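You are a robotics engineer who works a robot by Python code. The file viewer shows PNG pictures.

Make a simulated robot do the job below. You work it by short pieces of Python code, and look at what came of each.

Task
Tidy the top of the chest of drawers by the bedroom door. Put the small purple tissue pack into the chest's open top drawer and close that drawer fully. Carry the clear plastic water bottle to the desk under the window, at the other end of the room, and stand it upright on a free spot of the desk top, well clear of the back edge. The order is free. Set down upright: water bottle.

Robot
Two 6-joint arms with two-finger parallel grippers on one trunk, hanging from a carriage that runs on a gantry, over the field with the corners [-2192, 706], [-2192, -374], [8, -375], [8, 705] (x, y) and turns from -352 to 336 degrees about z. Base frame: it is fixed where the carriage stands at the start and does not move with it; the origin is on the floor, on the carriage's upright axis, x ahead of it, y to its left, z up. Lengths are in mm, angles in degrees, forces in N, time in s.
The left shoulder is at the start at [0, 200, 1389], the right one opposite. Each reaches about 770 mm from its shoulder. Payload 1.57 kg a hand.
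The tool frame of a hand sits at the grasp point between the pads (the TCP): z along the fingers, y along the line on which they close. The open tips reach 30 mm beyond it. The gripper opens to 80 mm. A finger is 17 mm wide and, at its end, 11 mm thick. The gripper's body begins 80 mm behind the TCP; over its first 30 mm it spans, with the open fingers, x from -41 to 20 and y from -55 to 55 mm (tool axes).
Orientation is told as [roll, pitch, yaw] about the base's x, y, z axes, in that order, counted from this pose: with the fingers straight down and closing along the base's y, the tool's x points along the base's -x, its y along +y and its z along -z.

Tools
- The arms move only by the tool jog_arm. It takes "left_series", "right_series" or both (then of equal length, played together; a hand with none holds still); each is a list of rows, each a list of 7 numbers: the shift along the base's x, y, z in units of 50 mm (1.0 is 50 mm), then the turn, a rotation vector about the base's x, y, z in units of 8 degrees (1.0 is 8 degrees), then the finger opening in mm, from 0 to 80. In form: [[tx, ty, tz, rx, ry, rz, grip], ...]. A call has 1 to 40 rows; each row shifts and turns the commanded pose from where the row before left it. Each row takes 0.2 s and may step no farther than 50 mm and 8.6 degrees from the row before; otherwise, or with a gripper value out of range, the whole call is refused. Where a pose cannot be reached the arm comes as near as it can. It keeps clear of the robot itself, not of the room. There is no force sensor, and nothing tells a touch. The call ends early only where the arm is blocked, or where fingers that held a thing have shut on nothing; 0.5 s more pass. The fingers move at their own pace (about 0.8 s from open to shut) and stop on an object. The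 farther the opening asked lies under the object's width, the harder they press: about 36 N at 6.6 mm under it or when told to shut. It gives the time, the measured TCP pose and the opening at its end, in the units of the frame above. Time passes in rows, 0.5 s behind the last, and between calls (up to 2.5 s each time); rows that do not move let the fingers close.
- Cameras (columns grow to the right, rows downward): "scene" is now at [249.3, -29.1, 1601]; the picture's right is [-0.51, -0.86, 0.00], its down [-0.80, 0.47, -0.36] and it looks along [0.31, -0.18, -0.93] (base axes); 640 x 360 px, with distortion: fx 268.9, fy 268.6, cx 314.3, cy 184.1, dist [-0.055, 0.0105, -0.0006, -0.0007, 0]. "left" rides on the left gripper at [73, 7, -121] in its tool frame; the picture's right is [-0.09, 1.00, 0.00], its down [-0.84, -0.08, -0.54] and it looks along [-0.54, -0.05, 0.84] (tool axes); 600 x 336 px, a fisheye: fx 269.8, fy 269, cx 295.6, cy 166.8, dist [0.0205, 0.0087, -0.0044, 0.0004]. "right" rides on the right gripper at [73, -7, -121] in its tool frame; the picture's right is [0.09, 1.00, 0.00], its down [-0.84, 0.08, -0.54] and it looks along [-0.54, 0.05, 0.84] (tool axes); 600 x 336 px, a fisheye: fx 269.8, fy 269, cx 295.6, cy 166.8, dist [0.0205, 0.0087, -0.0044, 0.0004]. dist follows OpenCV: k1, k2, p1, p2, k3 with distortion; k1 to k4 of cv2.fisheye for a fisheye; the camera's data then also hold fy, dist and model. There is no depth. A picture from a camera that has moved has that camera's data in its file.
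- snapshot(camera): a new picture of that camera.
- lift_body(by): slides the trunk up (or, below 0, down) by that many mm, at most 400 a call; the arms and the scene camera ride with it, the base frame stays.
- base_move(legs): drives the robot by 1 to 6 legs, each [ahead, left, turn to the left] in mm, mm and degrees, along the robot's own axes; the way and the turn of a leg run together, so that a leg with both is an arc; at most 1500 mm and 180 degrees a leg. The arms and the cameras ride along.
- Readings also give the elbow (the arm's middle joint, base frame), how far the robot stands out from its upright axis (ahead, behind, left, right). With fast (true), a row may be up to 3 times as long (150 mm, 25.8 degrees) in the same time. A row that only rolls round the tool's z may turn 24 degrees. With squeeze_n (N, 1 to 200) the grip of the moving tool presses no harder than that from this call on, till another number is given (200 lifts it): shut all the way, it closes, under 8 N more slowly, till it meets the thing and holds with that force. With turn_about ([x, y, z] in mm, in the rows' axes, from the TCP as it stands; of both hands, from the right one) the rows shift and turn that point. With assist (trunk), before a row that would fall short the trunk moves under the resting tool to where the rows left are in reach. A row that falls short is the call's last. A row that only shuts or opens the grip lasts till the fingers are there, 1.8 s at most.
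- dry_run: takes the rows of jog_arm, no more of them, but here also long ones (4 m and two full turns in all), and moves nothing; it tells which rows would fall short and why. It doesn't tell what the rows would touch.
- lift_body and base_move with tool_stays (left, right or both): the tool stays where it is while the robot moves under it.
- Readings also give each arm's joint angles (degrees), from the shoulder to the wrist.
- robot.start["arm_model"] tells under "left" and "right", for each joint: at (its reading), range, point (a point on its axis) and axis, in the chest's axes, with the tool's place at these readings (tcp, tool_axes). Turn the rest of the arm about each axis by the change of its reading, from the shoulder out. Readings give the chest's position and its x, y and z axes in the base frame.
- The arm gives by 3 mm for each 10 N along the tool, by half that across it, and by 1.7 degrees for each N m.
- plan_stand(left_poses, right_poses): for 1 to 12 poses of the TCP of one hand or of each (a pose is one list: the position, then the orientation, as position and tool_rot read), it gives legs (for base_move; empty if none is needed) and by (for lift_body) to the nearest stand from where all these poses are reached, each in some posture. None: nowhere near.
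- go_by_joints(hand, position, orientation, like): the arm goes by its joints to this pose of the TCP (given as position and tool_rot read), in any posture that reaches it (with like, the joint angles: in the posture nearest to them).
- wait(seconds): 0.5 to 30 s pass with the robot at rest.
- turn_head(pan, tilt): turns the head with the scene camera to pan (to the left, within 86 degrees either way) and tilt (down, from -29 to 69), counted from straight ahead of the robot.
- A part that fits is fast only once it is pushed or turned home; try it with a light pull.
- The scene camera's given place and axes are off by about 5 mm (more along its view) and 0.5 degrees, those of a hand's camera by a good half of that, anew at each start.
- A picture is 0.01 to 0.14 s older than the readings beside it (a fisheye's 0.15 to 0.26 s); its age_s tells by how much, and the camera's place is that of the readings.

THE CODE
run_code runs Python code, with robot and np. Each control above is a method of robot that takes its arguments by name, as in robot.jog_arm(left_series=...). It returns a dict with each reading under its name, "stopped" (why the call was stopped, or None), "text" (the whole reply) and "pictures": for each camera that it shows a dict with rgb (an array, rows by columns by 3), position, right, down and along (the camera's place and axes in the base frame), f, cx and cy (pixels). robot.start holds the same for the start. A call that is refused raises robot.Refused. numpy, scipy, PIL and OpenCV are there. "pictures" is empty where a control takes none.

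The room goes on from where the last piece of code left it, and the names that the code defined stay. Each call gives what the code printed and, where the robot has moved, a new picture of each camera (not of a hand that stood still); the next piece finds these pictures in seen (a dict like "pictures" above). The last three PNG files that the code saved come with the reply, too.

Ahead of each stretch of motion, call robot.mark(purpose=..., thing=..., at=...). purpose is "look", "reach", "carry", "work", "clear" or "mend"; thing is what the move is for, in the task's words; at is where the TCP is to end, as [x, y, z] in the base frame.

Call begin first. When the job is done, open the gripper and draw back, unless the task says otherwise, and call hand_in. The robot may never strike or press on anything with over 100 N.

Request:
begin()

```text
The code runs in /workdir/runs/start0.
time_s: 0.0
left_position: [519.7, 199.0, 1039.5]
left_tool_rot: [0.0, -57.6, 0.0]
left_opening: 80.0
left_joint angles: [0.0, 12.9, 0.0, 99.7, 0.0, -55.0, 0.0]
left_elbow: [101.4, 197.9, 1101.9]
right_position: [321.1, -199.4, 1039.8]
right_tool_rot: [0.0, -57.6, 0.0]
right_opening: 79.8
right_joint angles: [0.0, -25.4, 0.0, 138.0, 0.0, -55.0, 0.0]
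right_elbow: [-99.8, -199.1, 1098.3]
trunk travel left (down, up): [-548.0, 88.0]
robot x, y, heading: [0.0, -1.0, -0.0]
stands out: [550.0, 158.0, 263.0, 263.0]
chest position: [1.1, 0.1, 1389.5]
chest axes: [[1.0, 0.0, 0.0], [0.0, 1.0, 0.0], [0.0, 0.0, 1.0]]
head pan, tilt: [-30.6, 68.8]
at 0 s; pictures: scene, right, left
```

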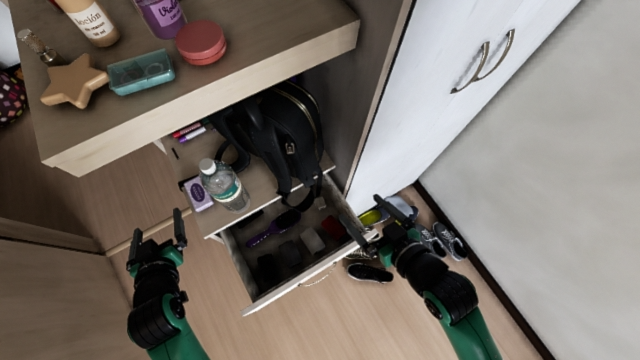

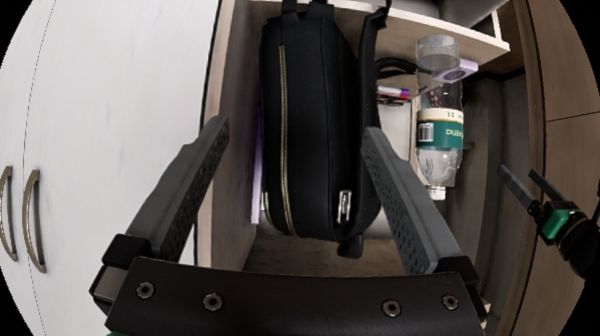

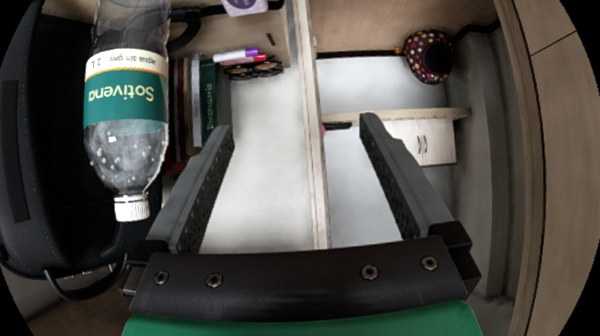

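```python
import cv2, json
from PIL import Image
s=robot.start
for k,v in s.items():
    if k not in('pictures',): print(k, v)
for k,p in s['pictures'].items():
    print(k,{a:b for a,b in p.items() if a!='rgb'})
    im=Image.fromarray(p['rgb']); 
    if k!='scene': im=im.rotate(180)
    im.resize((im.width*3,im.height*3),Image.LANCZOS).save(f'{k}0.png')
```

```text
stopped None
text time_s: 0.0
left_position: [519.7, 199.0, 1039.5]
left_tool_rot: [0.0, -57.6, 0.0]
left_opening: 80.0
left_joint angles: [0.0, 12.9, 0.0, 99.7, 0.0, -55.0, 0.0]
left_elbow: [101.4, 197.9, 1101.9]
right_position: [321.1, -199.4, 1039.8]
right_tool_rot: [0.0, -57.6, 0.0]
right_opening: 79.8
right_joint angles: [0.0, -25.4, 0.0, 138.0, 0.0, -55.0, 0.0]
right_elbow: [-99.8, -199.1, 1098.3]
trunk travel left (down, up): [-548.0, 88.0]
robot x, y, heading: [0.0, -1.0, -0.0]
stands out: [550.0, 158.0, 263.0, 263.0]
chest position: [1.1, 0.1, 1389.5]
chest axes: [[1.0, 0.0, 0.0], [0.0, 1.0, 0.0], [0.0, 0.0, 1.0]]
head pan, tilt: [-30.6, 68.8]
time_s 0.0
left_position [519.7, 199.0, 1039.5]
left_tool_rot [0.0, -57.6, 0.0]
left_opening 80.0
left_joint angles [0.0, 12.9, 0.0, 99.7, 0.0, -55.0, 0.0]
left_elbow [101.4, 197.9, 1101.9]
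right_position [321.1, -199.4, 1039.8]
right_tool_rot [0.0, -57.6, 0.0]
right_opening 79.8
right_joint angles [0.0, -25.4, 0.0, 138.0, 0.0, -55.0, 0.0]
right_elbow [-99.8, -199.1, 1098.3]
trunk travel left (down, up) [-548.0, 88.0]
robot x, y, heading [0.0, -1.0, -0.0]
stands out [550.0, 158.0, 263.0, 263.0]
chest position [1.1, 0.1, 1389.5]
chest axes [[1.0, 0.0, 0.0], [0.0, 1.0, 0.0], [0.0, 0.0, 1.0]]
head pan, tilt [-30.6, 68.8]
arm_model {'left': {'at': [0.0, 12.85, 0.0, 99.73, 0.0, -55.0, -0.01], 'range': [[-107.0, 107.0], [-66.0, 124.0], [0.0, 0.0], [2.0, 147.0], [-164.0, 164.0], [-55.0, 115.0], [-172.0, 172.0]], 'point': [[0.0, 199.6, 95.2], [0.0, 199.6, 0.0], [20.2, 199.6, -88.6], [100.0, 199.6, -287.9], [182.3, 199.6, -289.8], [329.9, 199.6, -228.4], [389.0, 199.6, -265.9]], 'axis': [[0.0, 0.0, 1.0], [0.0, -1.0, 0.0], [0.0, 0.0, 0.0], [0.0, -1.0, 0.0], [-0.9233, 0.0, -0.3841], [0.0, -1.0, 0.0], [-0.8442, 0.0, 0.536]], 'slides': [False, False, False, False, False, False, False], 'tcp': [519.8, 199.6, -349.0], 'tool_axes': [[-0.536, 0.0002, -0.8442], [0.0001, 1.0, 0.0002], [0.8442, 0.0, -0.536]]}, 'right': {'at': [0.0, -25.39, 0.0, 138.02, -0.01, -55.0, 0.0], 'range': [[-107.0, 107.0], [-66.0, 124.0], [0.0, 0.0], [2.0, 147.0], [-164.0, 164.0], [-55.0, 115.0], [-172.0, 172.0]], 'point': [[0.0, -199.6, 95.2], [0.0, -199.6, 0.0], [-39.0, -199.6, -82.1], [-99.7, -199.6, -288.0], [-17.4, -199.6, -289.9], [130.2, -199.6, -228.3], [189.3, -199.6, -265.8]], 'axis': [[0.0, 0.0, -1.0], [0.0, -1.0, 0.0], [0.0, 0.0, 0.0], [0.0, -1.0, 0.0], [0.923, 0.0, 0.3848], [-0.0001, -1.0, 0.0001], [0.8446, -0.0001, -0.5354]], 'slides': [False, False, False, False, False, False, False], 'tcp': [320.2, -199.6, -348.8], 'tool_axes': [[-0.5354, 0.0, -0.8446], [0.0001, 1.0, -0.0001], [0.8446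, -0.0001, -0.5354]]}}
scene {'position': array([ 249.3,  -29.1, 1601. ]), 'right': array([-0.5091, -0.8607,  0.    ]), 'down': array([-0.8022,  0.4745, -0.3624]), 'along': array([ 0.3119, -0.1845, -0.932 ]), 'f': 268.9, 'cx': 314.3, 'cy': 184.1, 'fy': 268.6, 'dist': array([-0.055 ,  0.0105, -0.0006, -0.0007,  0.    ]), 'model': 'radial', 'age_s': 0.014}
right {'position': array([ 178.7, -207.3, 1044.1]), 'right': array([-0.0485,  0.9958, -0.0774]), 'down': array([-0.0094,  0.077 ,  0.9969]), 'along': array([0.9987, 0.049 , 0.0057]), 'f': 269.8, 'cx': 295.6, 'cy': 166.8, 'fy': 269.0, 'dist': array([ 0.0205,  0.0087, -0.0044,  0.0004]), 'model': 'fisheye', 'age_s': 0.226}
left {'position': array([ 378.3,  206.7, 1042.9]), 'right': array([0.0491, 0.9958, 0.0772]), 'down': array([-0.0103, -0.0767,  0.997 ]), 'along': array([ 0.9987, -0.0497,  0.0065]), 'f': 269.8, 'cx': 295.6, 'cy': 166.8, 'fy': 269.0, 'dist': array([ 0.0205,  0.0087, -0.0044,  0.0004]), 'model': 'fisheye', 'age_s': 0.228}
at 0 s; pictures: scene0.png, right0.png, left0.png
```

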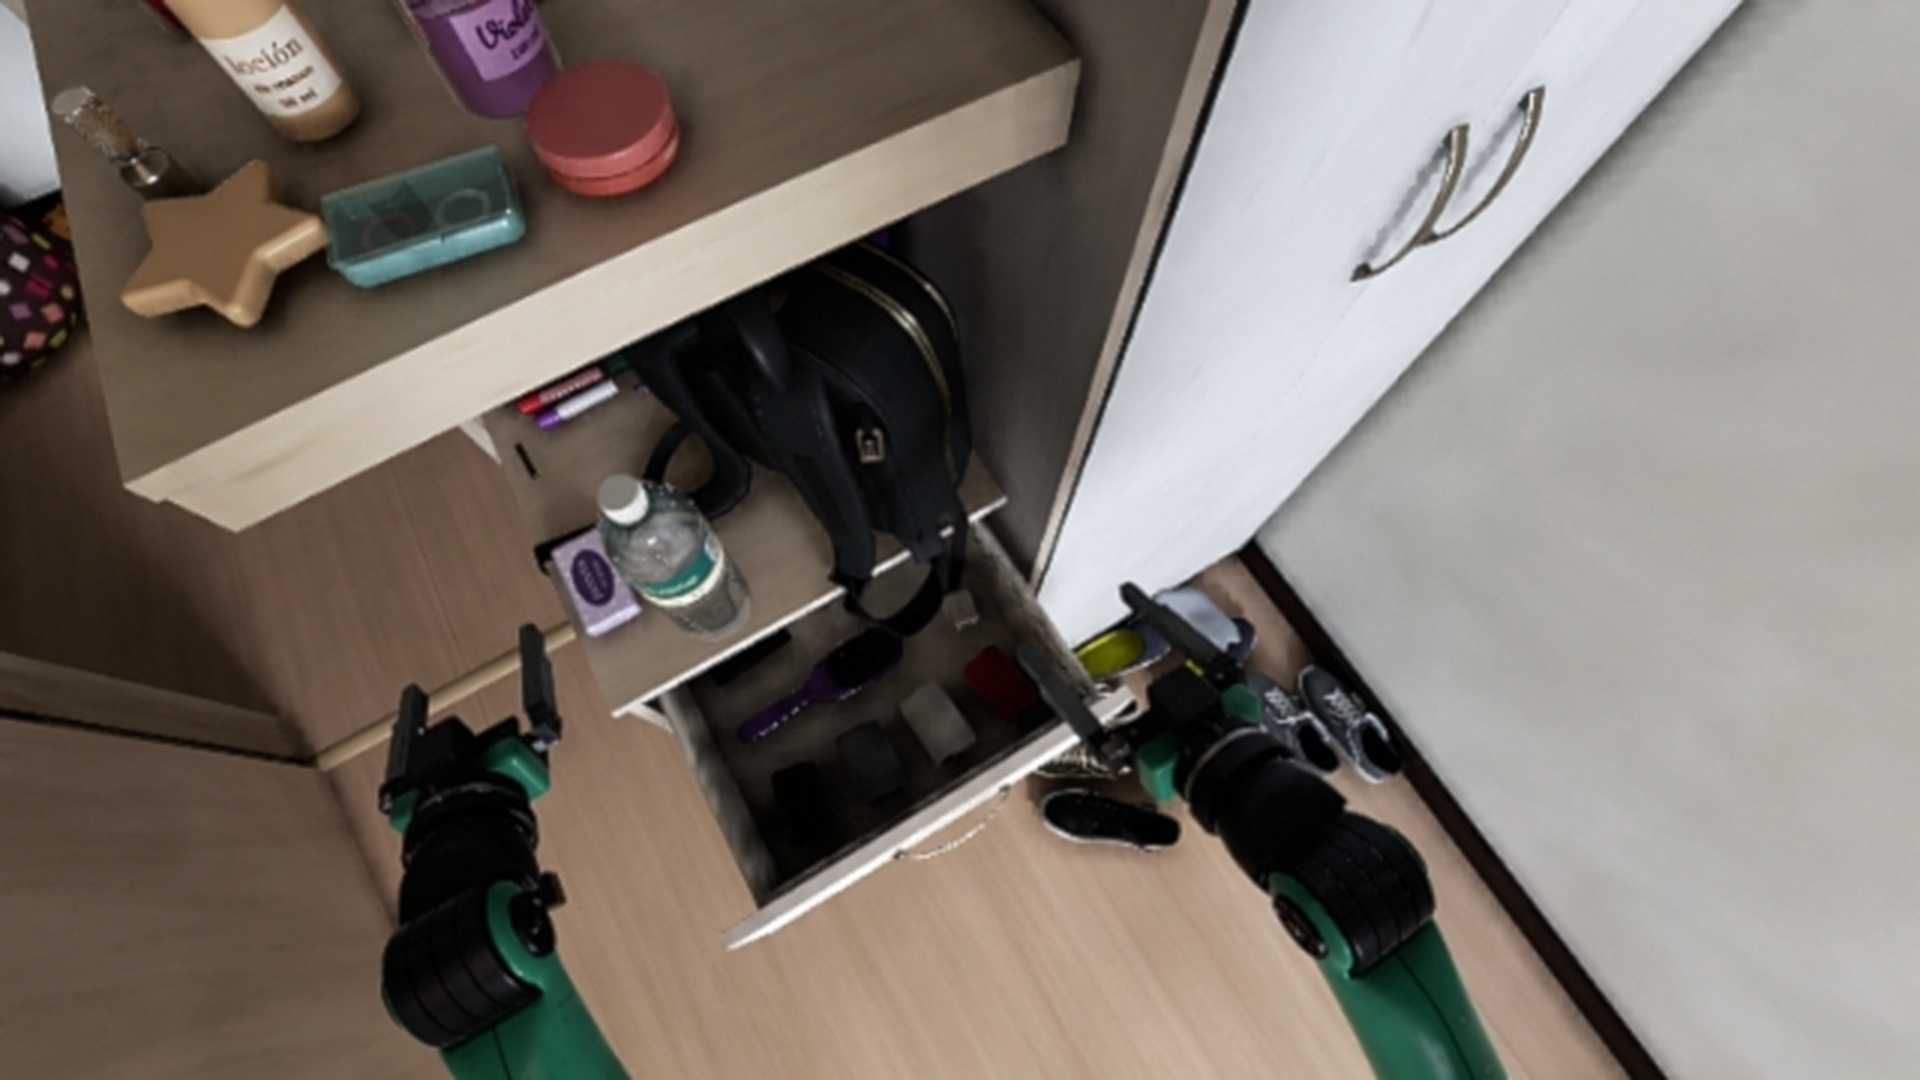

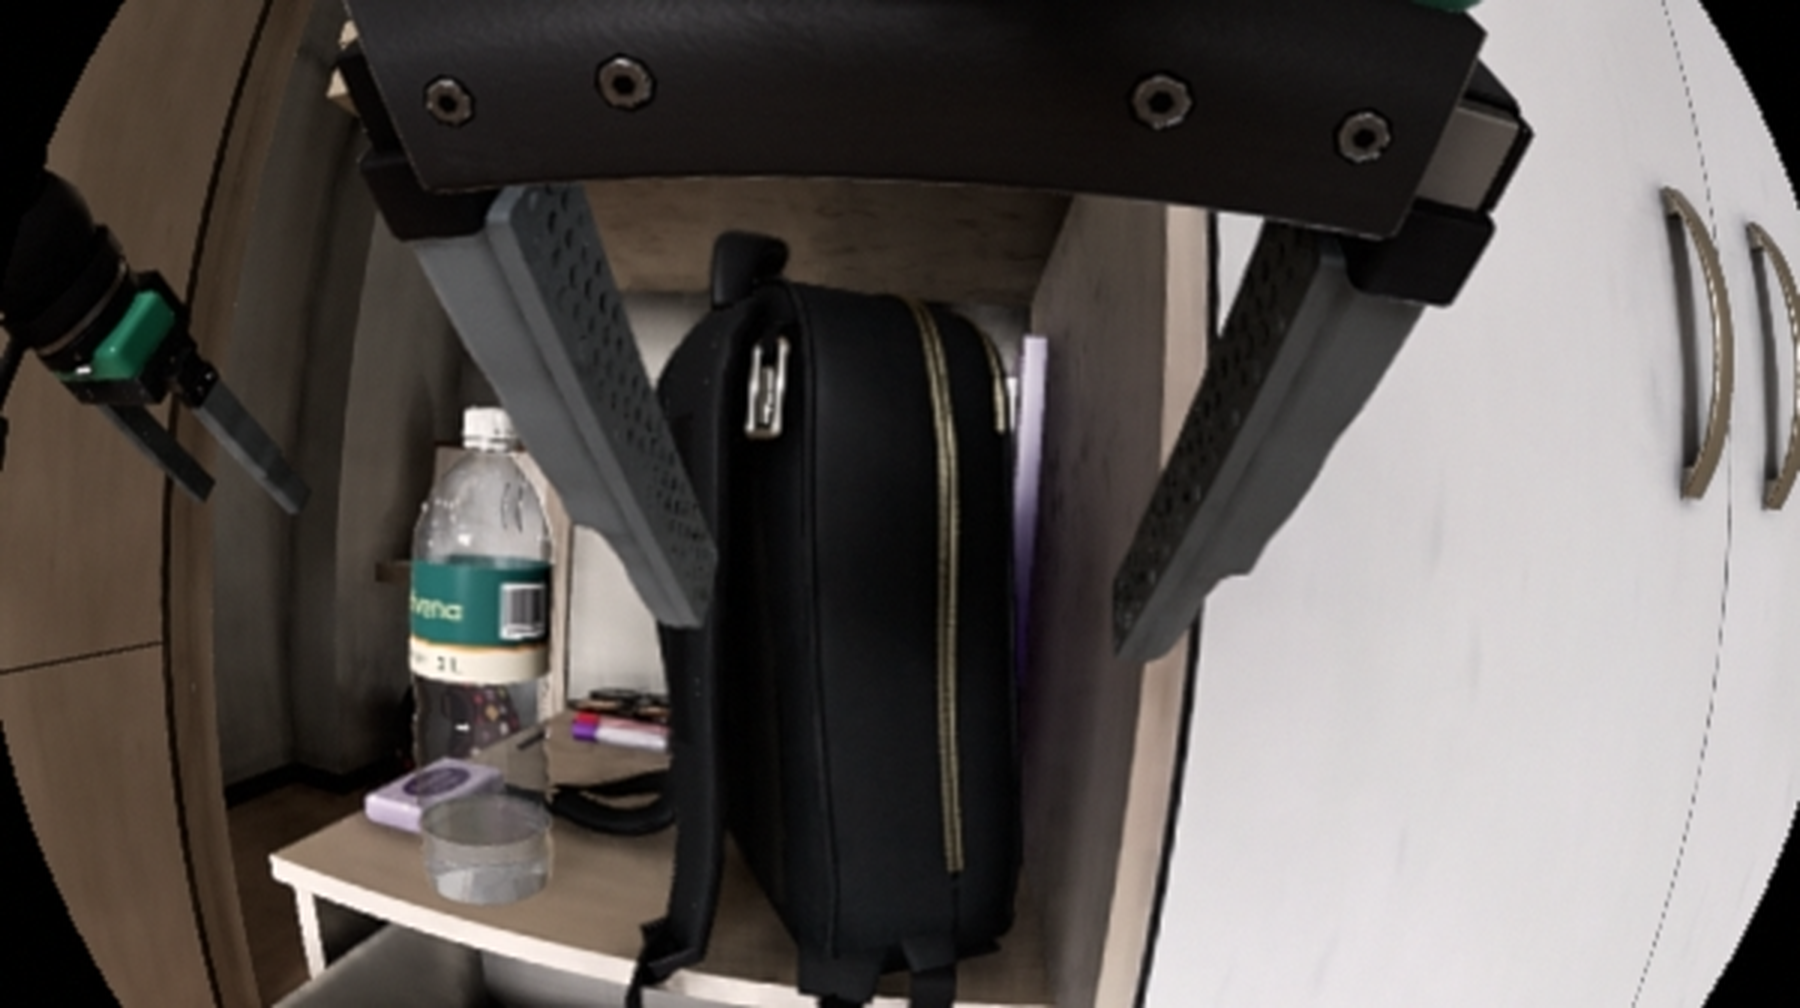

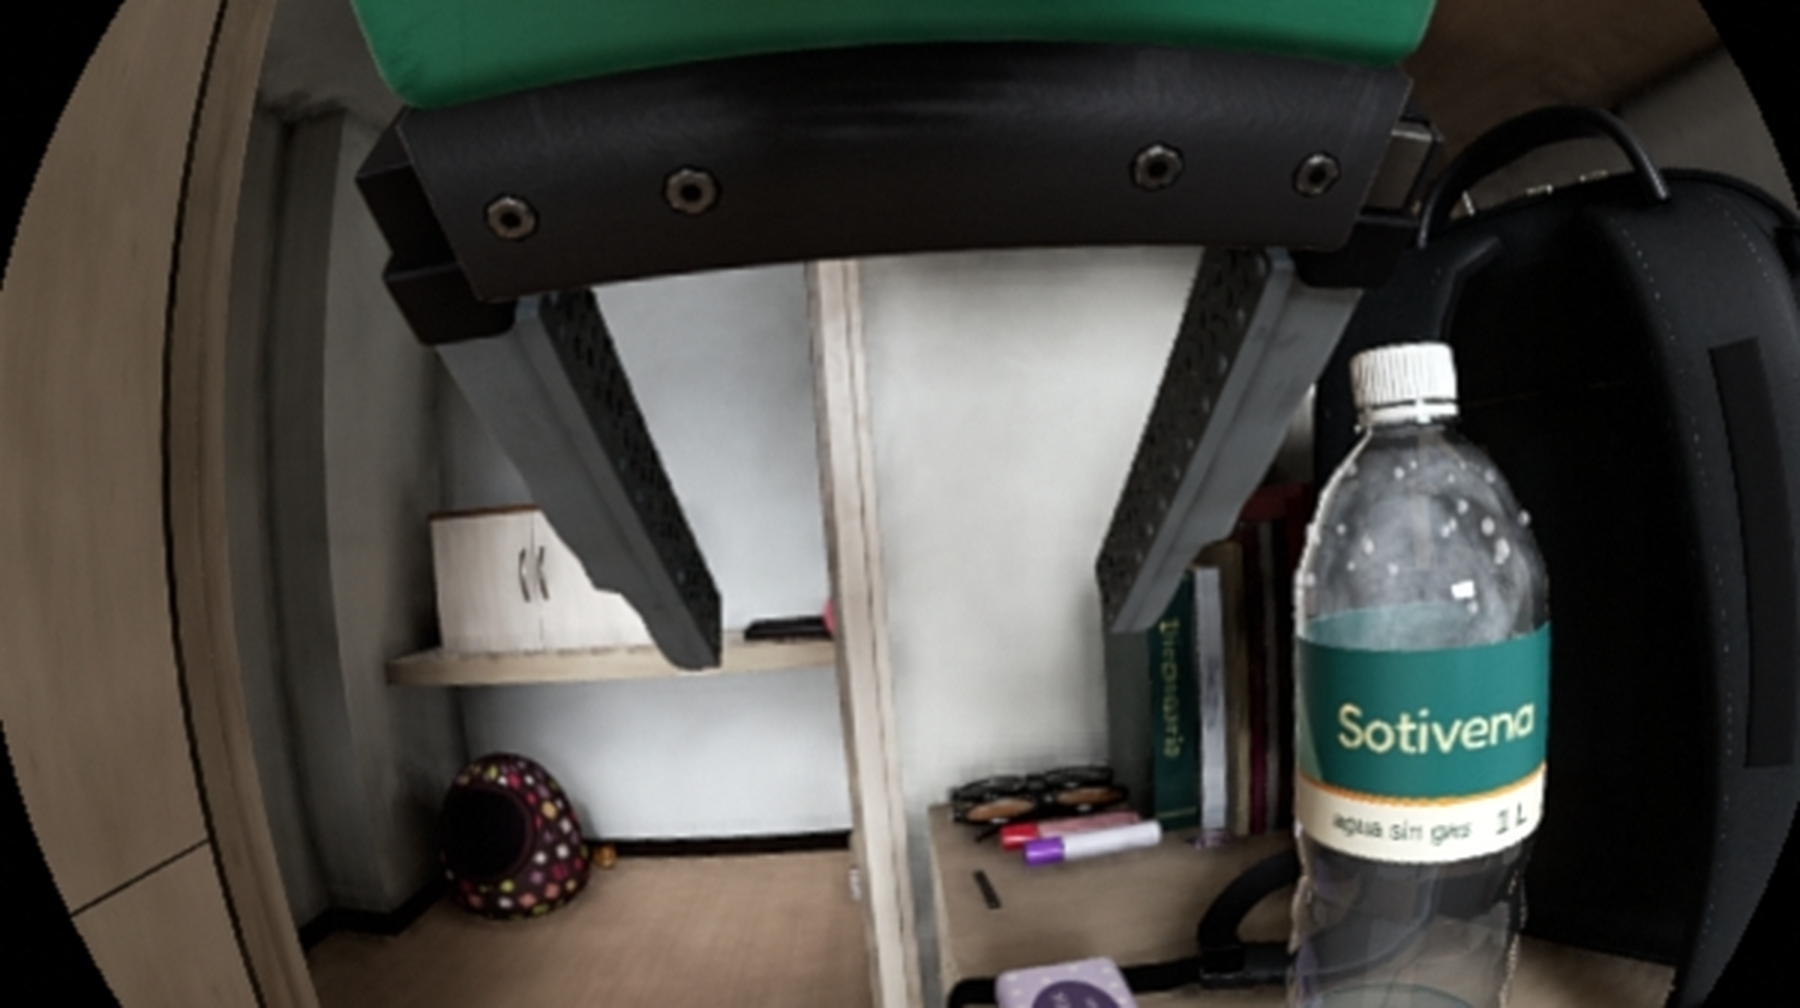

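```python
from scipy.spatial.transform import Rotation as Rot
def KK(p): return np.array([[p['f'],0,p['cx']],[0,p.get('fy',p['f']),p['cy']],[0,0,1.]])
def RC(p):
    M=np.array([p['right'],p['down'],p['along']],float).T
    u,_,vt=np.linalg.svd(M); return u@vt
def ray(p,u,v):
    pt=np.array([[[u,v]]],float)
    if p['model']=='fisheye': n=cv2.fisheye.undistortPoints(pt,KK(p),np.array(p['dist'],float))[0,0]
    else: n=cv2.undistortPointsIter(pt,KK(p),np.array(p['dist'],float),None,None,(3,100,1e-9))[0,0]
    d=RC(p)@np.array([n[0],n[1],1.]); return np.array(p['position'],float),d/np.linalg.norm(d)
def proj(p,X):
    X=np.atleast_2d(np.array(X,float)); c=(X-p['position'])@RC(p)
    if p['model']=='fisheye':
        r=np.hypot(c[:,0],c[:,1]); th=np.arctan2(r,c[:,2]); k=p['dist']
        td=th*(1+k[0]*th**2+k[1]*th**4+k[2]*th**6+k[3]*th**8)
        return np.c_[p['f']*td*c[:,0]/np.maximum(r,1e-9)+p['cx'],p['fy']*td*c[:,1]/np.maximum(r,1e-9)+p['cy']]
    return cv2.projectPoints(c,np.zeros(3),np.zeros(3),KK(p),np.array(p['dist'],float))[0][:,0]
def onz(p,u,v,z,ax=2):
    o,d=ray(p,u,v); return o+d*(z-o[ax])/d[ax]
def tri(*obs):
    A=np.zeros((3,3));b=np.zeros(3);rs=[]
    for p,u,v in obs:
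        o,d=ray(p,u,v);M=np.eye(3)-np.outer(d,d);A+=M;b+=M@o;rs.append((M,o))
    X=np.linalg.solve(A,b); return X.round(1),[round(float(np.linalg.norm(M@(X-o))),1) for M,o in rs]
def crop(p,box,sc,name,gamma=1.0,pts=None,grid=20):
    x0,y0,x1,y1=box
    a=p['rgb'][y0:y1,x0:x1]
    a=(255*(a/255.)**gamma).astype(np.uint8)
    a=cv2.resize(a,None,fx=sc,fy=sc,interpolation=cv2.INTER_CUBIC)
    if grid:
        for x in range((x0//grid+1)*grid,x1,grid):
            X=int((x-x0+.5)*sc); cv2.line(a,(X,0),(X,8),(255,255,0),1); cv2.putText(a,str(x),(X-12,22),0,.45,(255,255,0),1)
            for y in range((y0//grid+1)*grid,y1,grid): cv2.circle(a,(X,int((y-y0+.5)*sc)),1,(255,255,0),-1)
        for y in range((y0//grid+1)*grid,y1,grid):
            Y=int((y-y0+.5)*sc); cv2.line(a,(0,Y),(8,Y),(255,255,0),1); cv2.putText(a,str(y),(10,Y+4),0,.45,(255,255,0),1)
    if pts is not None:
        for u,v in proj(p,pts):
            if abs(u)<5000 and abs(v)<5000: cv2.circle(a,(int((u-x0+.5)*sc),int((v-y0+.5)*sc)),2,(255,0,0),-1)
    Image.fromarray(a).save(name)
S0,L0,R0=[s['pictures'][k] for k in('scene','left','right')]
np.set_printoptions(suppress=True,precision=1)
def s3(u,v): return (u+.5)/3-.5,(v+.5)/3-.5
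def h3(u,v): return 599-((u+.5)/3-.5),335-((v+.5)/3-.5)
print('cap top',tri((S0,*s3(621,493)),(L0,*h3(1401,347)),(R0,*h3(487,410))))
print('chest FL corner',tri((S0,*s3(613,714)),(R0,*h3(272,855))))
print('hairpin end',tri((S0,*s3(533,475)),(L0,*h3(995,906)),(R0,*h3(521,747))))
print('purple cap',tri((S0,*s3(540,420)),(L0,*h3(1027,852)),(R0,*h3(575,733))))
print('bottle bottom',tri((S0,*s3(715,607)),(R0,*h3(490,880))))
crop(S0,(160,130,270,250),8,'a.png',.8,grid=10)
crop(R0,(400,10,520,130),8,'b.png',.8,grid=10)
crop(S0,(190,160,400,330),6,'c.png',.5)
```

```text
cap top (array([ 578.7,   48.2, 1081.1]), [4.9, 1.2, 4.8])
chest FL corner (array([534.6, 186.7, 799.3]), [3.4, 3.4])
hairpin end (array([825.1, 157.9, 803.2]), [5.2, 5.2, 4.2])
purple cap (array([882.9, 127.3, 808.7]), [5.7, 5.0, 7.1])
bottle bottom (array([586.4,  49.9, 798.6]), [1.8, 1.8])
at 0 s; pictures: a.png, b.png, c.png
```

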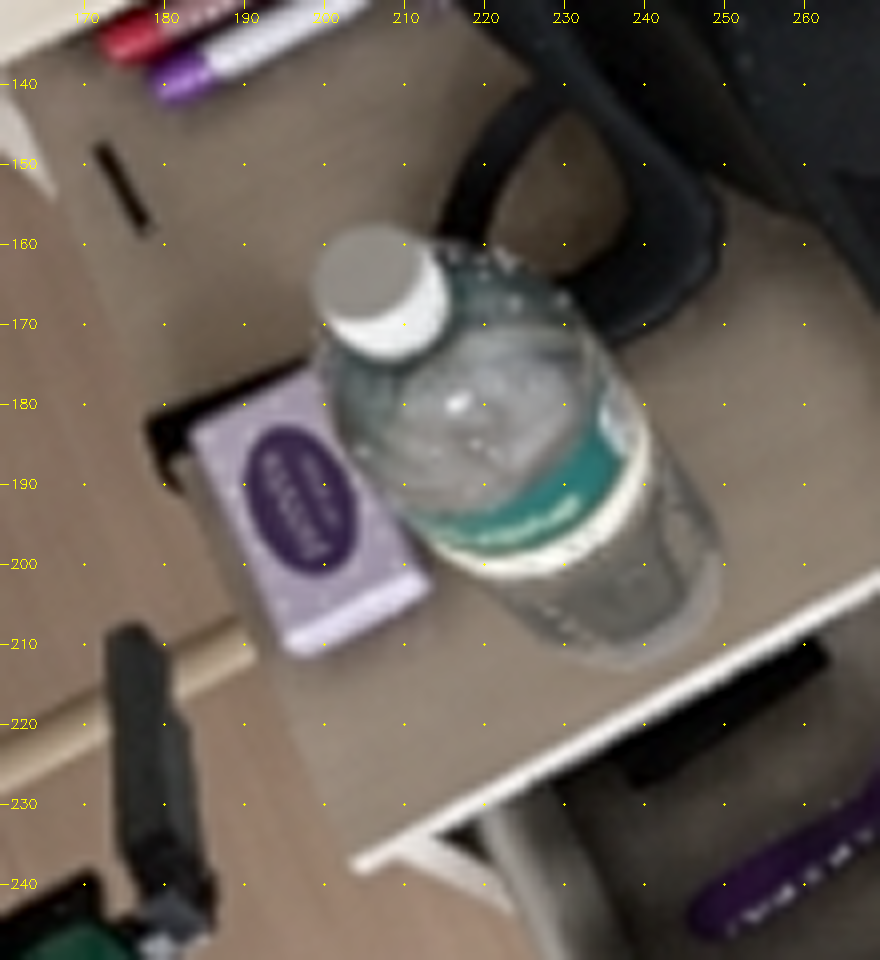

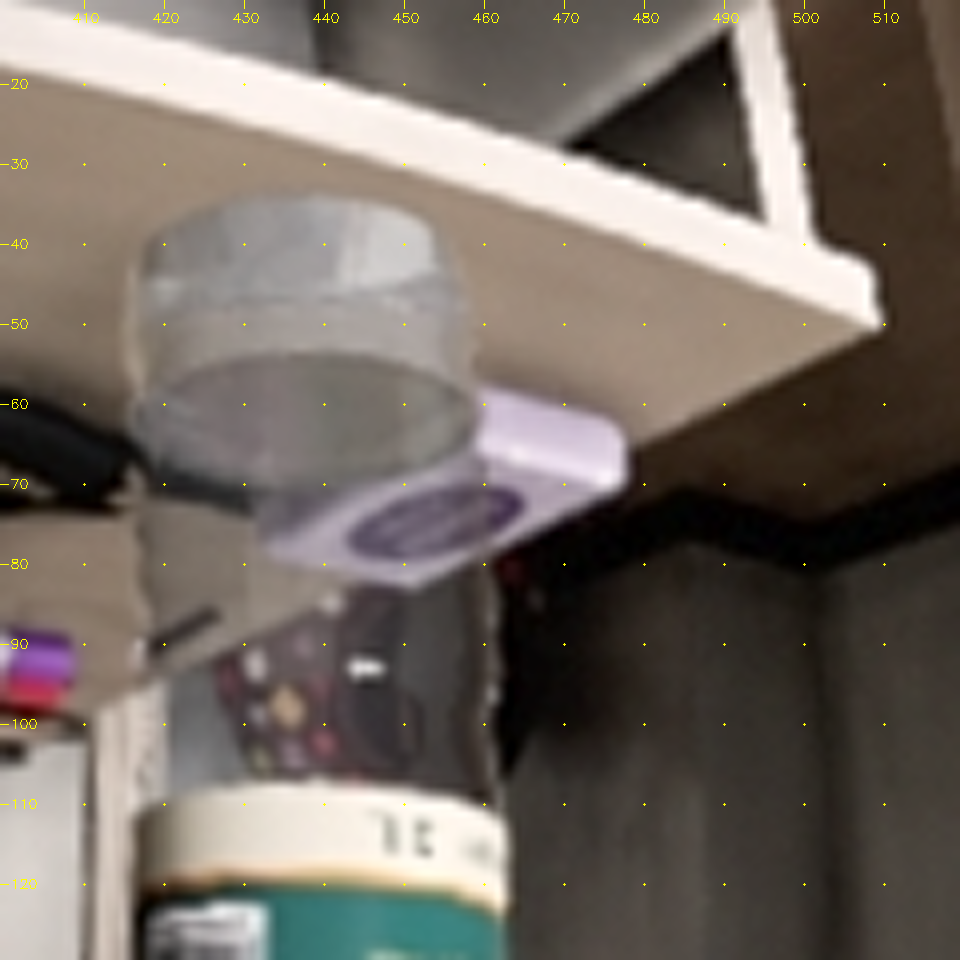

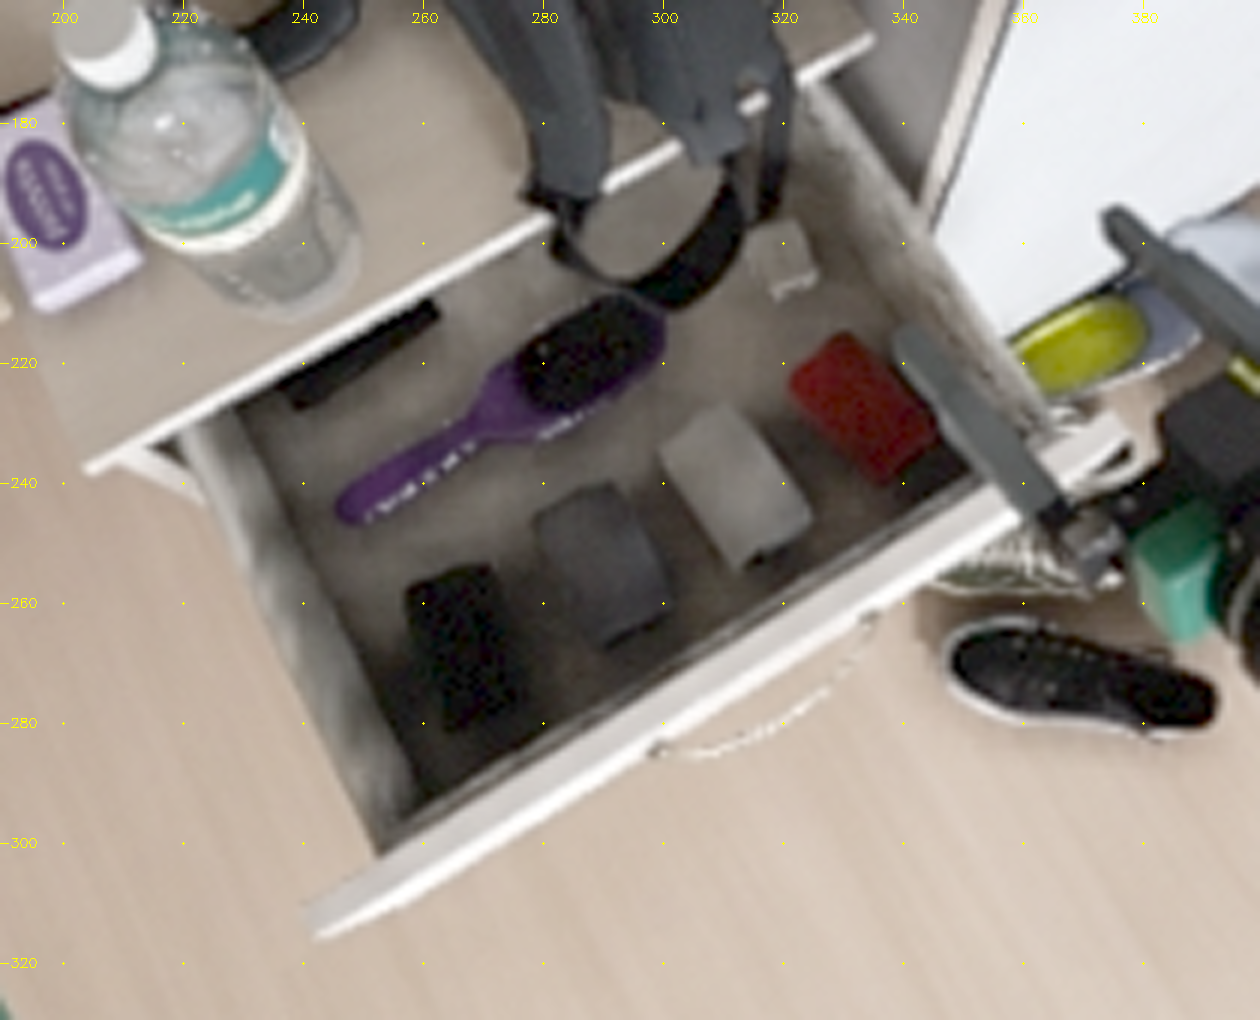

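```python
print('pack FL top',tri((S0,195,208.5),(R0,477,70)))
print('pack logo',tri((S0,197,192),(R0,454,75)))
print('pack BL top',tri((S0,183,183.5),(R0,450.5,82.5),(L0,*h3(998,973))))
print('pack BR top',tri((R0,433,78),(L0,*h3(1112,957))))
for z in (820,825):
    print([onz(S0,u,v,z) for u,v in [(195,208.5),(211.5,200.5),(183,183.5),(199,175.5)]])
print('chest', [onz(S0,u,v,800) for u,v in [(203.5,237),(334.5,165),(161,139)]])
for z in (770,780):
  print('drawer front',z,[onz(S0,u,v,z) for u,v in [(240,311.5),(242,315),(375,228),(378,232)]])
print('drawer sides',[onz(S0,u,v,750) for u,v in [(219,231),(252,301),(325,174),(366,228)]])
print('handle',[onz(S0,u,v,700) for u,v in [(298.5,284.5),(334,263),(319,279)]])
# bottle silhouette from left camera
B=np.array([582,49.])
for (ul,vl,ur,vr) in [(1352,375,1455,368),(1357,440,1458,432),(1322,495,1505,490),(1296,580,1545,580),(1295,700,1550,690),(1296,820,1543,820),(1300,880,1522,880),(1292,920,1527,920),(1290,990,1513,985)]:
    o,d1=ray(L0,*h3(ul,vl));o,d2=ray(L0,*h3(ur,vr))
    a1,a2=np.arctan2(d1[1],d1[0]),np.arctan2(d2[1],d2[0]);D=np.linalg.norm(B-o[:2])
    print('z',[round(o[2]+D*d[2]/np.hypot(*d[:2])) for d in(d1,d2)],'dia',round(2*D*np.sin((a1-a2)/2),1),'az',np.degrees((a1+a2)/2).round(2))
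for (ul,vl,ur,vr) in [(416.5,115,463,115),(417,95,461,95),(417,85,460,85),(416,60,459,60),(415,48,457.5,48)]:
    o,d1=ray(R0,ul,vl);o,d2=ray(R0,ur,vr)
    a1,a2=np.arctan2(d1[1],d1[0]),np.arctan2(d2[1],d2[0]);D=np.linalg.norm(B-o[:2])
    print('z',[round(o[2]+D*d[2]/np.hypot(*d[:2])) for d in(d1,d2)],'dia',round(2*D*np.sin((a1-a2)/2),1),'az',np.degrees((a1+a2)/2).round(2))
print('shelf corner',tri((S0,*s3(237,530)),(R0,*h3(328,93))))
print('shelf corner',tri((S0,*s3(125,487)),(R0,*h3(340,32))))
crop(R0,(230,0,430,110),6,'a.png',.5,grid=10)
crop(R0,(420,220,560,336),7,'b.png',.7,grid=10)
crop(L0,(60,0,300,230),5,'c.png',.6,grid=20)
```

```text
pack FL top (array([624.7, 173.5, 815.9]), [5.1, 5.1])
pack logo (array([671.9, 146.4, 818.6]), [3.3, 3.3])
pack BL top (array([719.3, 169.5, 820.5]), [3.7, 3.8, 3.7])
pack BR top (array([707.5, 113.6, 824.1]), [3.2, 3.2])
[array([626.6, 169.1, 820. ]), array([624.6, 115.1, 820. ]), array([723.3, 172. , 820. ]), array([722.8, 117.4, 820. ])]
[array([624.2, 167.8, 825. ]), array([622.2, 114.2, 825. ]), array([720.2, 170.7, 825. ]), array([719.8, 116.5, 825. ])]
chest [array([539.7, 185. , 800. ]), array([ 541.6, -279.2,  800. ]), array([934.3, 186.1, 800. ])]
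drawer front 770 [array([300.2, 185.6, 770. ]), array([289.1, 184.6, 770. ]), array([ 303.5, -282.1,  770. ]), array([ 288.3, -282.9,  770. ])]
drawer front 780 [array([299.6, 183. , 780. ]), array([288.6, 182.1, 780. ]), array([ 302.8, -279. ,  780. ]), array([ 287.8, -279.8,  780. ])]
drawer sides [array([550.5, 147.4, 750. ]), array([309.6, 147.7, 750. ]), array([ 547.5, -248.3,  750. ]), array([ 319.6, -263.2,  750. ])]
handle [array([282.7,   9.1, 700. ]), array([ 281.7, -122.6,  700. ]), array([264. , -55.3, 700. ])]
z [1073, 1072] dia 32.0 az -38.17
z [1054, 1053] dia 31.4 az -37.97
z [1038, 1035] dia 56.5 az -38.04
z [1012, 1009] dia 77.1 az -38.19
z [974, 976] dia 80.3 az -38.27
z [934, 936] dia 80.2 az -38.49
z [912, 915] dia 73.6 az -38.28
z [896, 901] dia 79.1 az -38.49
z [867, 876] dia 77.0 az -38.59
z [941, 938] dia -81.9 az 32.72
z [904, 903] dia -78.5 az 32.58
z [886, 885] dia -77.2 az 32.51
z [837, 838] dia -78.9 az 32.51
z [812, 814] dia -79.0 az 32.4
shelf corner (array([ 531.9,  182.4, 1271.3]), [3.9, 3.9])
shelf corner (array([ 534.4,  190.5, 1318.6]), [4.9, 4.9])
at 0 s; pictures: a.png, b.png, c.png
```

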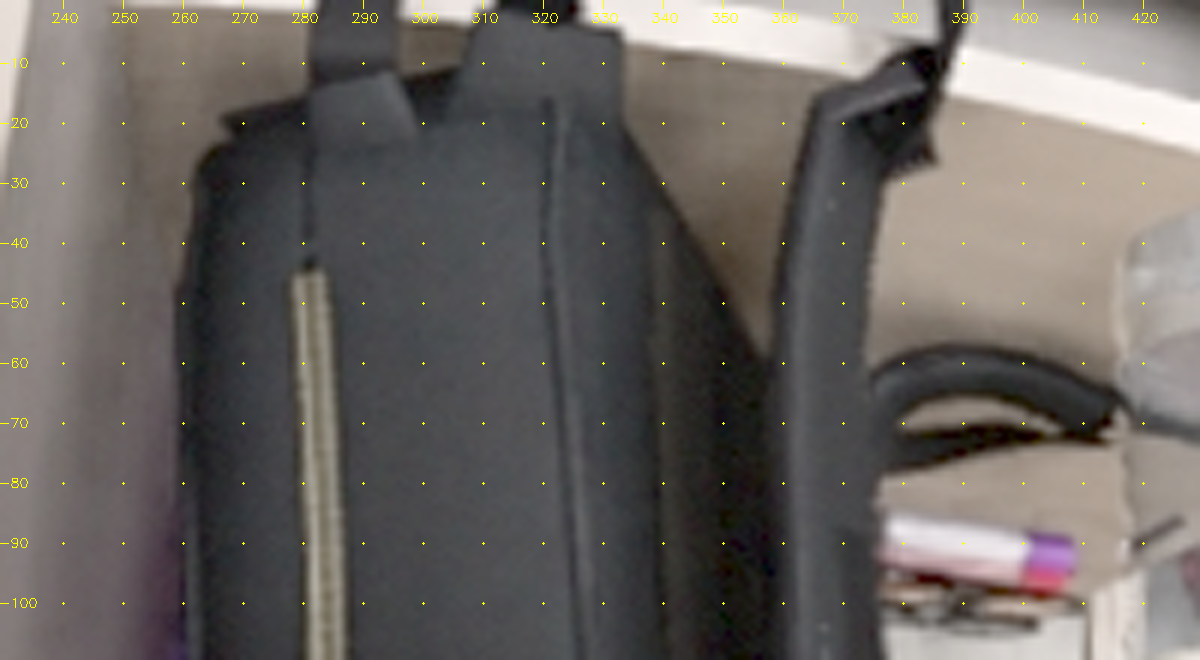

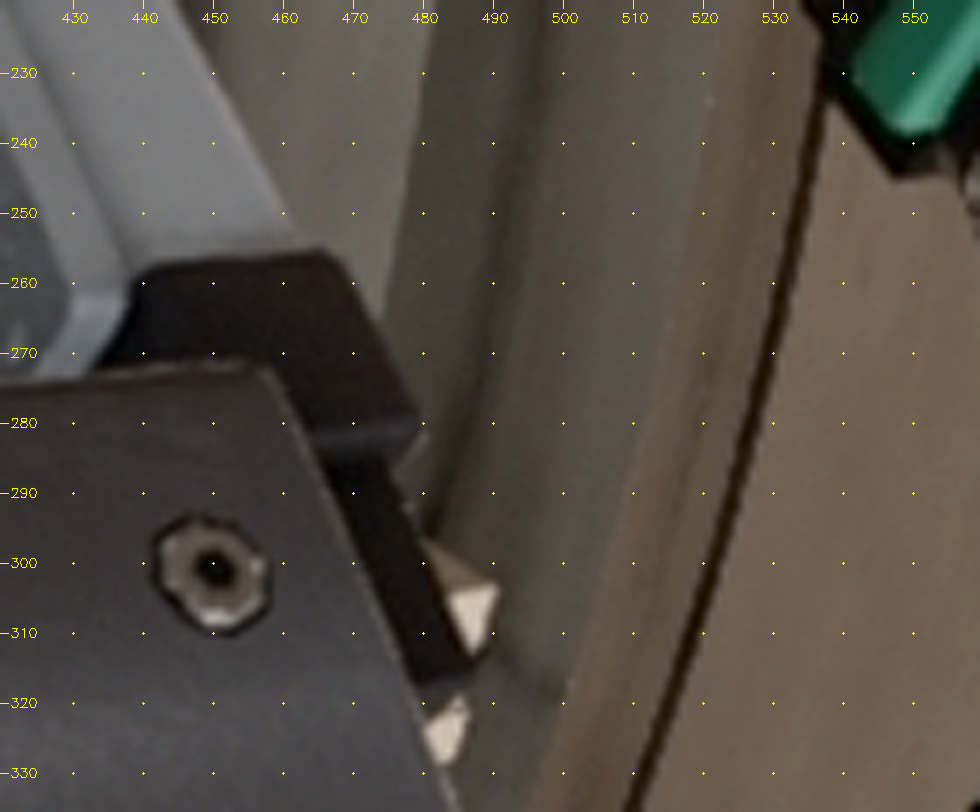

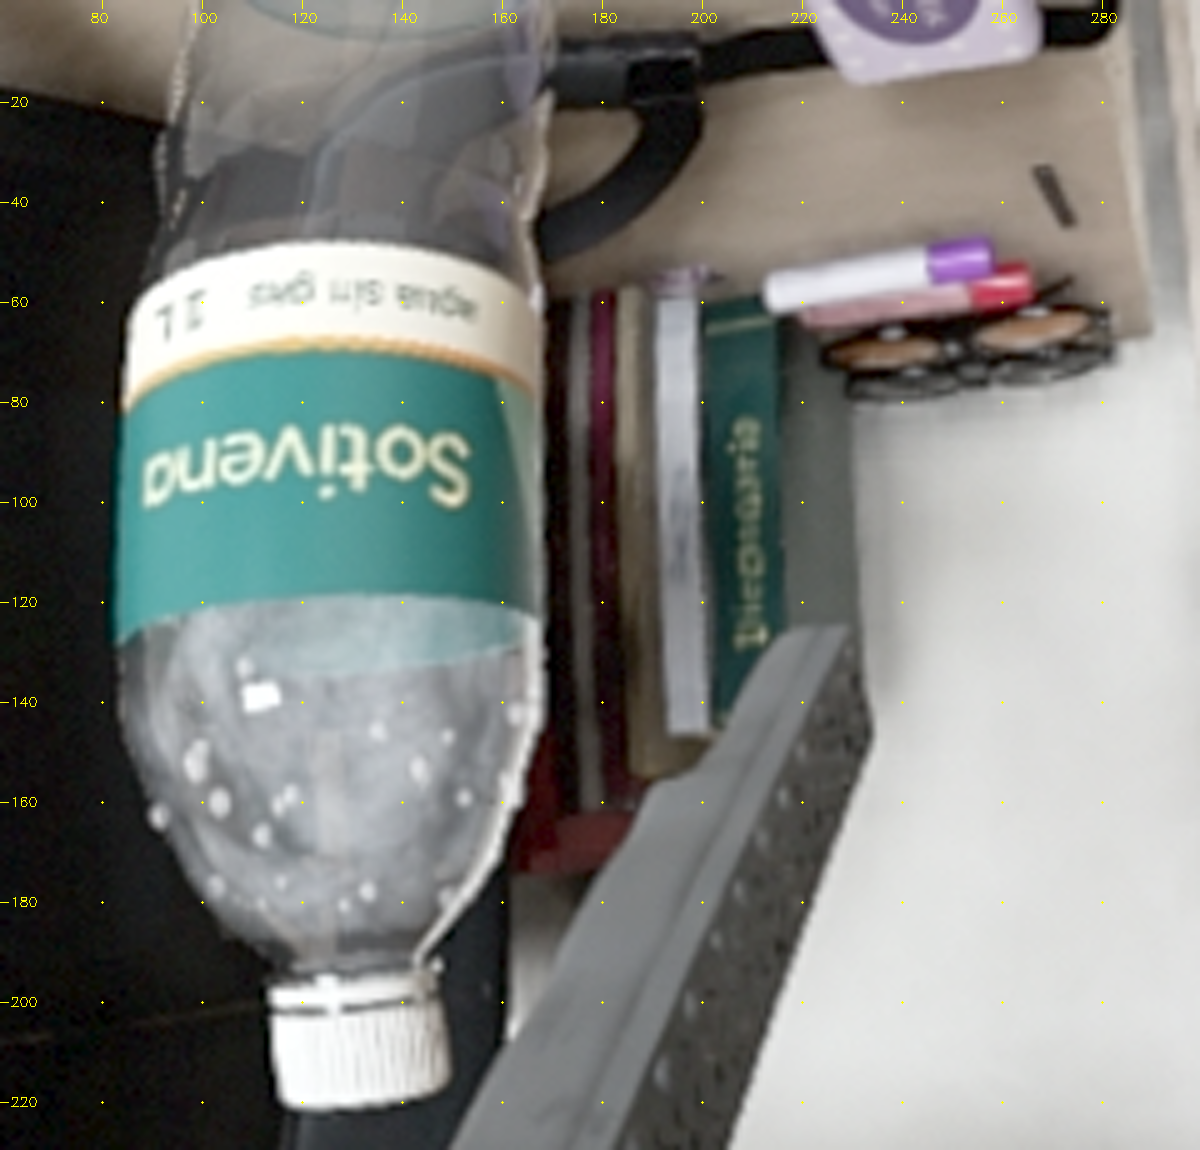

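```python
print('wall base',[onz(S0,*s3(u,v),0) for u,v in [(1235,558),(1625,1075)]])
print('door base',[onz(S0,*s3(u,v),0) for u,v in [(320,768),(392,920)]])
print('wardrobe base',[onz(S0,*s3(u,v),60) for u,v in [(1250,540),(1075,645)]])
print('wardrobe handle',tri((S0,*s3(1360,272)),(R0,*h3(1690,490))),tri((S0,*s3(1457,132)),(R0,*h3(1668,192))))
print('strap low',tri((S0,*s3(835,578)),(R0,*h3(643,925))))
print('zip',tri((S0,*s3(872,458)),(R0,*h3(765,435))))
def ortho(p,z,xr,yr,sc,name,gamma=.5,step=50):
    xs=np.arange(xr[1],xr[0],-1/sc);ys=np.arange(yr[1],yr[0],-1/sc)
    X,Y=np.meshgrid(xs,ys,indexing='ij');uv=proj(p,np.c_[X.ravel(),Y.ravel(),np.full(X.size,z)]).astype(np.float32)
    a=cv2.remap((255*(p['rgb']/255.)**gamma).astype(np.uint8),uv[:,0].reshape(X.shape),uv[:,1].reshape(X.shape),cv2.INTER_CUBIC)
    for x in range(int(np.ceil(xr[0]/step))*step,int(xr[1]),step):
        r=int((xr[1]-x)*sc);cv2.putText(a,f'x{x}',(0,r+4),0,.45,(255,255,0),1)
        for y in range(int(np.ceil(yr[0]/step))*step,int(yr[1]),step):
            c=int((yr[1]-y)*sc);cv2.circle(a,(c,r),2,(255,255,0),-1);cv2.putText(a,f'{y}',(c-12,12),0,.45,(255,255,0),1)
    Image.fromarray(a).save(name);return a
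ortho(S0,620,(250,650),(-330,230),2,'a.png')
ortho(S0,820,(480,800),(-150,230),3,'b.png',.8)
R00=np.diag([-1.,1,-1])
def Rt(rpy): return Rot.from_euler('xyz',rpy,degrees=True).as_matrix()@R00
def rpy(R): return Rot.from_matrix(R@R00.T).as_euler('xyz',degrees=True)
AM=s['arm_model']
def fk(h,q):
    m=AM[h];R=np.eye(3);t=np.zeros(3);P=[]
    for i in range(7):
        a=np.array(m['axis'][i]);p=np.array(m['point'][i]);P.append(R@p+t)
        if not a.any(): continue
        Ri=Rot.from_rotvec(a/np.linalg.norm(a)*np.radians(q[i]-m['at'][i])).as_matrix()
        t=R@(p-Ri@p)+t;R=R@Ri
    return R@np.array(m['tcp'])+t,R@np.array(m['tool_axes']).T,np.array(P)
from scipy.optimize import least_squares
def ik(h,pos,ori,base=(0,0,0,1389.5),q0=None):
    Rb=Rot.from_euler('z',base[2],degrees=True).as_matrix();c=np.array([base[0],base[1],base[3]])
    p=Rb.T@(np.array(pos)-c);Rg=Rb.T@Rt(ori);idx=[0,1,3,4,5,6];rg=np.array(AM[h]['range'])[idx]
    def full(x): q=np.zeros(7);q[idx]=x;return q
    def f(x):
        a,R,_=fk(h,full(x));return np.r_[a-p,200*Rot.from_matrix(R@Rg.T).as_rotvec()]
    x0=np.clip(np.array(q0 if q0 is not None else [0,20,0,70,0,-40,0],float)[idx],rg[:,0]+.01,rg[:,1]-.01)
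    r=least_squares(f,x0,bounds=(rg[:,0],rg[:,1]));q=full(r.x);P=fk(h,q)[2]@Rb.T+c
    return q.round(1),round(float(np.linalg.norm(r.fun)),1),P[3].round(),P[5].round()
print(Rt([0,-57.6,0]).T.round(2))
for pit in(-58,-70,-80,-90): print('bottle',pit,ik('right',[580,49,1068],[0,pit,23]))
for base in [(0,0,0,1150),(0,0,-30,1300),(0,0,-45,1389),(0,0,-45,1300),(0,43,-60,1389),(0,43,-60,1330)]:
    for pit in(-25,-35,-45):
        print(base,pit,ik('left',[655,143,825],[0,pit,0],base)[:2],ik('left',[470,70,660],[0,pit,0],base)[:2],ik('left',[470,120,860],[0,pit,0],base)[:2])
```

```text
wall base [array([ 458.3, -877. ,    0. ]), array([-691.4, -881.9,    0. ])]
door base [array([1021. ,  955.2,    0. ]), array([676. , 911.9,   0. ])]
wardrobe base [array([ 466.2, -897.4,   60. ]), array([ 466.8, -457.5,   60. ])]
wardrobe handle (array([ 461.6, -554.1, 1080.4]), [1.9, 1.9]) (array([ 457.5, -546.3, 1225.1]), [2.0, 2.0])
strap low (array([542.5, -70.8, 819.8]), [3.1, 3.1])
zip (array([ 518.4, -126.1, 1071.7]), [0.6, 0.6])
[[-0.5  0.  -0.8]
 [ 0.   1.   0. ]
 [ 0.8  0.  -0.5]]
bottle -58 (array([-23.3,  35.7,   0. ,  68.2,  -0.3, -45.9,   0.4]), 0.0, array([ 187., -119., 1163.]), array([ 404.,  -26., 1187.]))
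bottle -70 (array([-23.3,  30.4,   0. ,  67.6,  -0.6, -28. ,   0.6]), 0.0, array([ 167., -128., 1145.]), array([ 385.,  -34., 1145.]))
bottle -80 (array([-23.3,  28.6,   0. ,  61.7,  -1.7, -10.3,   1.7]), 0.0, array([ 160., -131., 1139.]), array([ 376.,  -38., 1107.]))
bottle -90 (array([-23.3,  30.2,   0. ,  49.2,   1.7,  10.7,  -1.6]), 0.0, array([ 166., -128., 1144.]), array([ 373.,  -39., 1068.]))
(0, 0, 0, 1150) -25 (array([ -5.7,  70.5,   0. ,  14. ,  -2.7, -55. ,   6.6]), 25.3) (array([-18.8,  25.2,   0. ,  58.9,  -9.5, -55. ,  21.9]), 31.6) (array([-11.1,   6.9,   0. , 106.9,  -5.1, -55. ,  10.3]), 133.7)
(0, 0, 0, 1150) -35 (array([ -6.1,  68.6,   0. ,  14.4,  -4.7, -47.5,   8.1]), 4.2) (array([-20.6,  18.2,   0. ,  70.9, -14.2, -55. ,  25. ]), 7.9) (array([-11.9,   5.8,   0. , 110. ,  -7.3, -55. ,  11. ]), 102.9)
(0, 0, 0, 1150) -45 (array([ -6.5,  52.9,   0. ,  42.7,  -5.9, -51. ,   8.4]), 0.0) (array([-22.6,  13.6,   0. ,  73.8, -21.9, -46.8,  31.8]), 0.0) (array([-12.9,   5. ,   0. , 112.6,  -9.9, -55. ,  12.1]), 72.0)
(0, 0, -30, 1300) -25 (array([ 26.3,  44.9,   0. ,  33.4,  -2. , -53.4,   4.5]), 0.0) (array([  9.5,  15.2,   0. ,  42.9, -14.8, -35.4,  30.9]), 0.0) (array([ 20.2,  -9.6,   0. , 107.2,  -4.3, -55. ,  10.2]), 70.2)
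(0, 0, -30, 1300) -35 (array([ 26. ,  34. ,   0. ,  49.9,  -3. , -49. ,   5.3]), 0.0) (array([  6.9,  11.1,   0. ,  42.9, -32.4, -24.8,  49.2]), 0.0) (array([ 18.8, -10.6,   0. , 110. ,  -7. , -55. ,  12.1]), 39.6)
(0, 0, -30, 1300) -45 (array([ 25.7,  27.1,   0. ,  55.9,  -4.9, -38.2,   6.9]), 0.0) (array([  4. ,  11.6,   0. ,  33. , -81.9, -18.2, 100.5]), 0.0) (array([ 16.5, -11.3,   0. , 112.3, -11.3, -55. ,  15.8]), 9.2)
(0, 0, -45, 1389) -25 (array([ 45.3,  42.6,   0. ,  14.4,   0.2, -30.9,  -0.4]), 9.2) (array([ 29.1,  18.6,   0. ,  14.4, -32.6, -10.3,  46.6]), 36.7) (array([ 40.1, -10.6,   0. ,  97.3,  -2.3, -55. ,   5.5]), 27.1)
(0, 0, -45, 1389) -35 (array([ 45.3,  35.2,   0. ,  23.3,   0.4, -23.5,  -0.6]), 0.0) (array([ 27.3,  15.7,   0. ,  14.4, -99.9,  -8.4, 115. ]), 40.8) (array([ 39. , -12.5,   0. , 100.4,  -4.3, -53.2,   7.5]), 0.0)
(0, 0, -45, 1389) -45 (array([ 45.3,  28.9,   0. ,  28.2,   1. , -12.1,  -1.2]), 0.0) (array([  25.5,   13.2,    0. ,   14.4, -133.7,  -15.3,  149.9]), 51.1) (array([ 37.9, -16.8,   0. ,  97.7,  -8.5, -36.4,  11.9]), 0.0)
(0, 0, -45, 1300) -25 (array([ 45.3,  32.8,   0. ,  50.7,   0.1, -55. ,  -0.3]), 27.4) (array([ 28.1,   3. ,   0. ,  60.3, -11.1, -39.8,  24. ]), 0.0) (array([ 40.5, -18.6,   0. , 115.8,  -1.9, -55. ,   4.6]), 66.8)
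(0, 0, -45, 1300) -35 (array([ 45.3,  22.6,   0. ,  68.4,   0.2, -55. ,  -0.3]), 4.8) (array([ 25.4,  -0.7,   0. ,  58.8, -25.1, -27. ,  38.9]), 0.0) (array([ 39.7, -19.1,   0. , 118.1,  -3.2, -55. ,   5.7]), 35.4)
(0, 0, -45, 1300) -45 (array([ 45.3,  16.9,   0. ,  72.5,   0.3, -44.4,  -0.4]), 0.0) (array([ 22.3,  -1.4,   0. ,  51.2, -66.4, -17.3,  81.9]), 0.0) (array([ 38.1, -19.5,   0. , 120.2,  -5.8, -55. ,   8.2]), 4.2)
(0, 43, -60, 1389) -25 (array([ 60. ,  29.5,   0. ,  40.3,   0. , -44.7,  -0. ]), 0.0) (array([ 41.2,  16. ,   0. ,  14.4, -45.7,  -9.6,  62.5]), 24.8) (array([ 54. , -16.4,   0. , 102.7,  -2.8, -55. ,   6.8]), 25.4)
(0, 43, -60, 1389) -35 (array([ 60. ,  21.7,   0. ,  48.7,   0. , -35.3,  -0.1]), 0.0) (array([  38.6,   13. ,    0. ,   14.4, -109.6,  -11.1,  128.1]), 30.8) (array([ 52.3, -18.3,   0. , 105. ,  -5.6, -52.1,   9.8]), 0.0)
(0, 43, -60, 1389) -45 (array([ 60. ,  17.2,   0. ,  49. ,   0.1, -21.2,  -0.1]), 0.0) (array([  36. ,   10.4,    0. ,   14.4, -132.1,  -18.9,  152.3]), 42.9) (array([ 50.6, -22.4,   0. , 101.5, -11.6, -35.1,  16.2]), 0.0)
(0, 43, -60, 1330) -25 (array([ 60. ,  23.4,   0. ,  60.6,   0. , -55. ,  -0. ]), 21.6) (array([ 40.2,   1.9,   0. ,  52.3, -15.9, -31.5,  31.7]), 0.0) (array([ 54.4, -22.1,   0. , 115.1,  -2.4, -55. ,   5.9]), 50.9)
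(0, 43, -60, 1330) -35 (array([ 60. ,  16.7,   0. ,  71.6,   0. , -53.3,  -0. ]), 0.0) (array([ 36.6,  -0.4,   0. ,  48.2, -41.9, -19.9,  59.7]), 0.0) (array([ 53.1, -22.7,   0. , 117.5,  -4.4, -55. ,   7.9]), 19.8)
(0, 43, -60, 1330) -45 (array([ 60. ,  11.3,   0. ,  73.3,   0. , -39.6,  -0.1]), 0.0) (array([  32.2,    2. ,    0. ,   34.3, -104.6,  -19.9,  126. ]), 0.0) (array([ 50.6, -24.8,   0. , 117.6,  -8.8, -48.5,  12.5]), 0.0)
at 0 s; pictures: a.png, b.png
```

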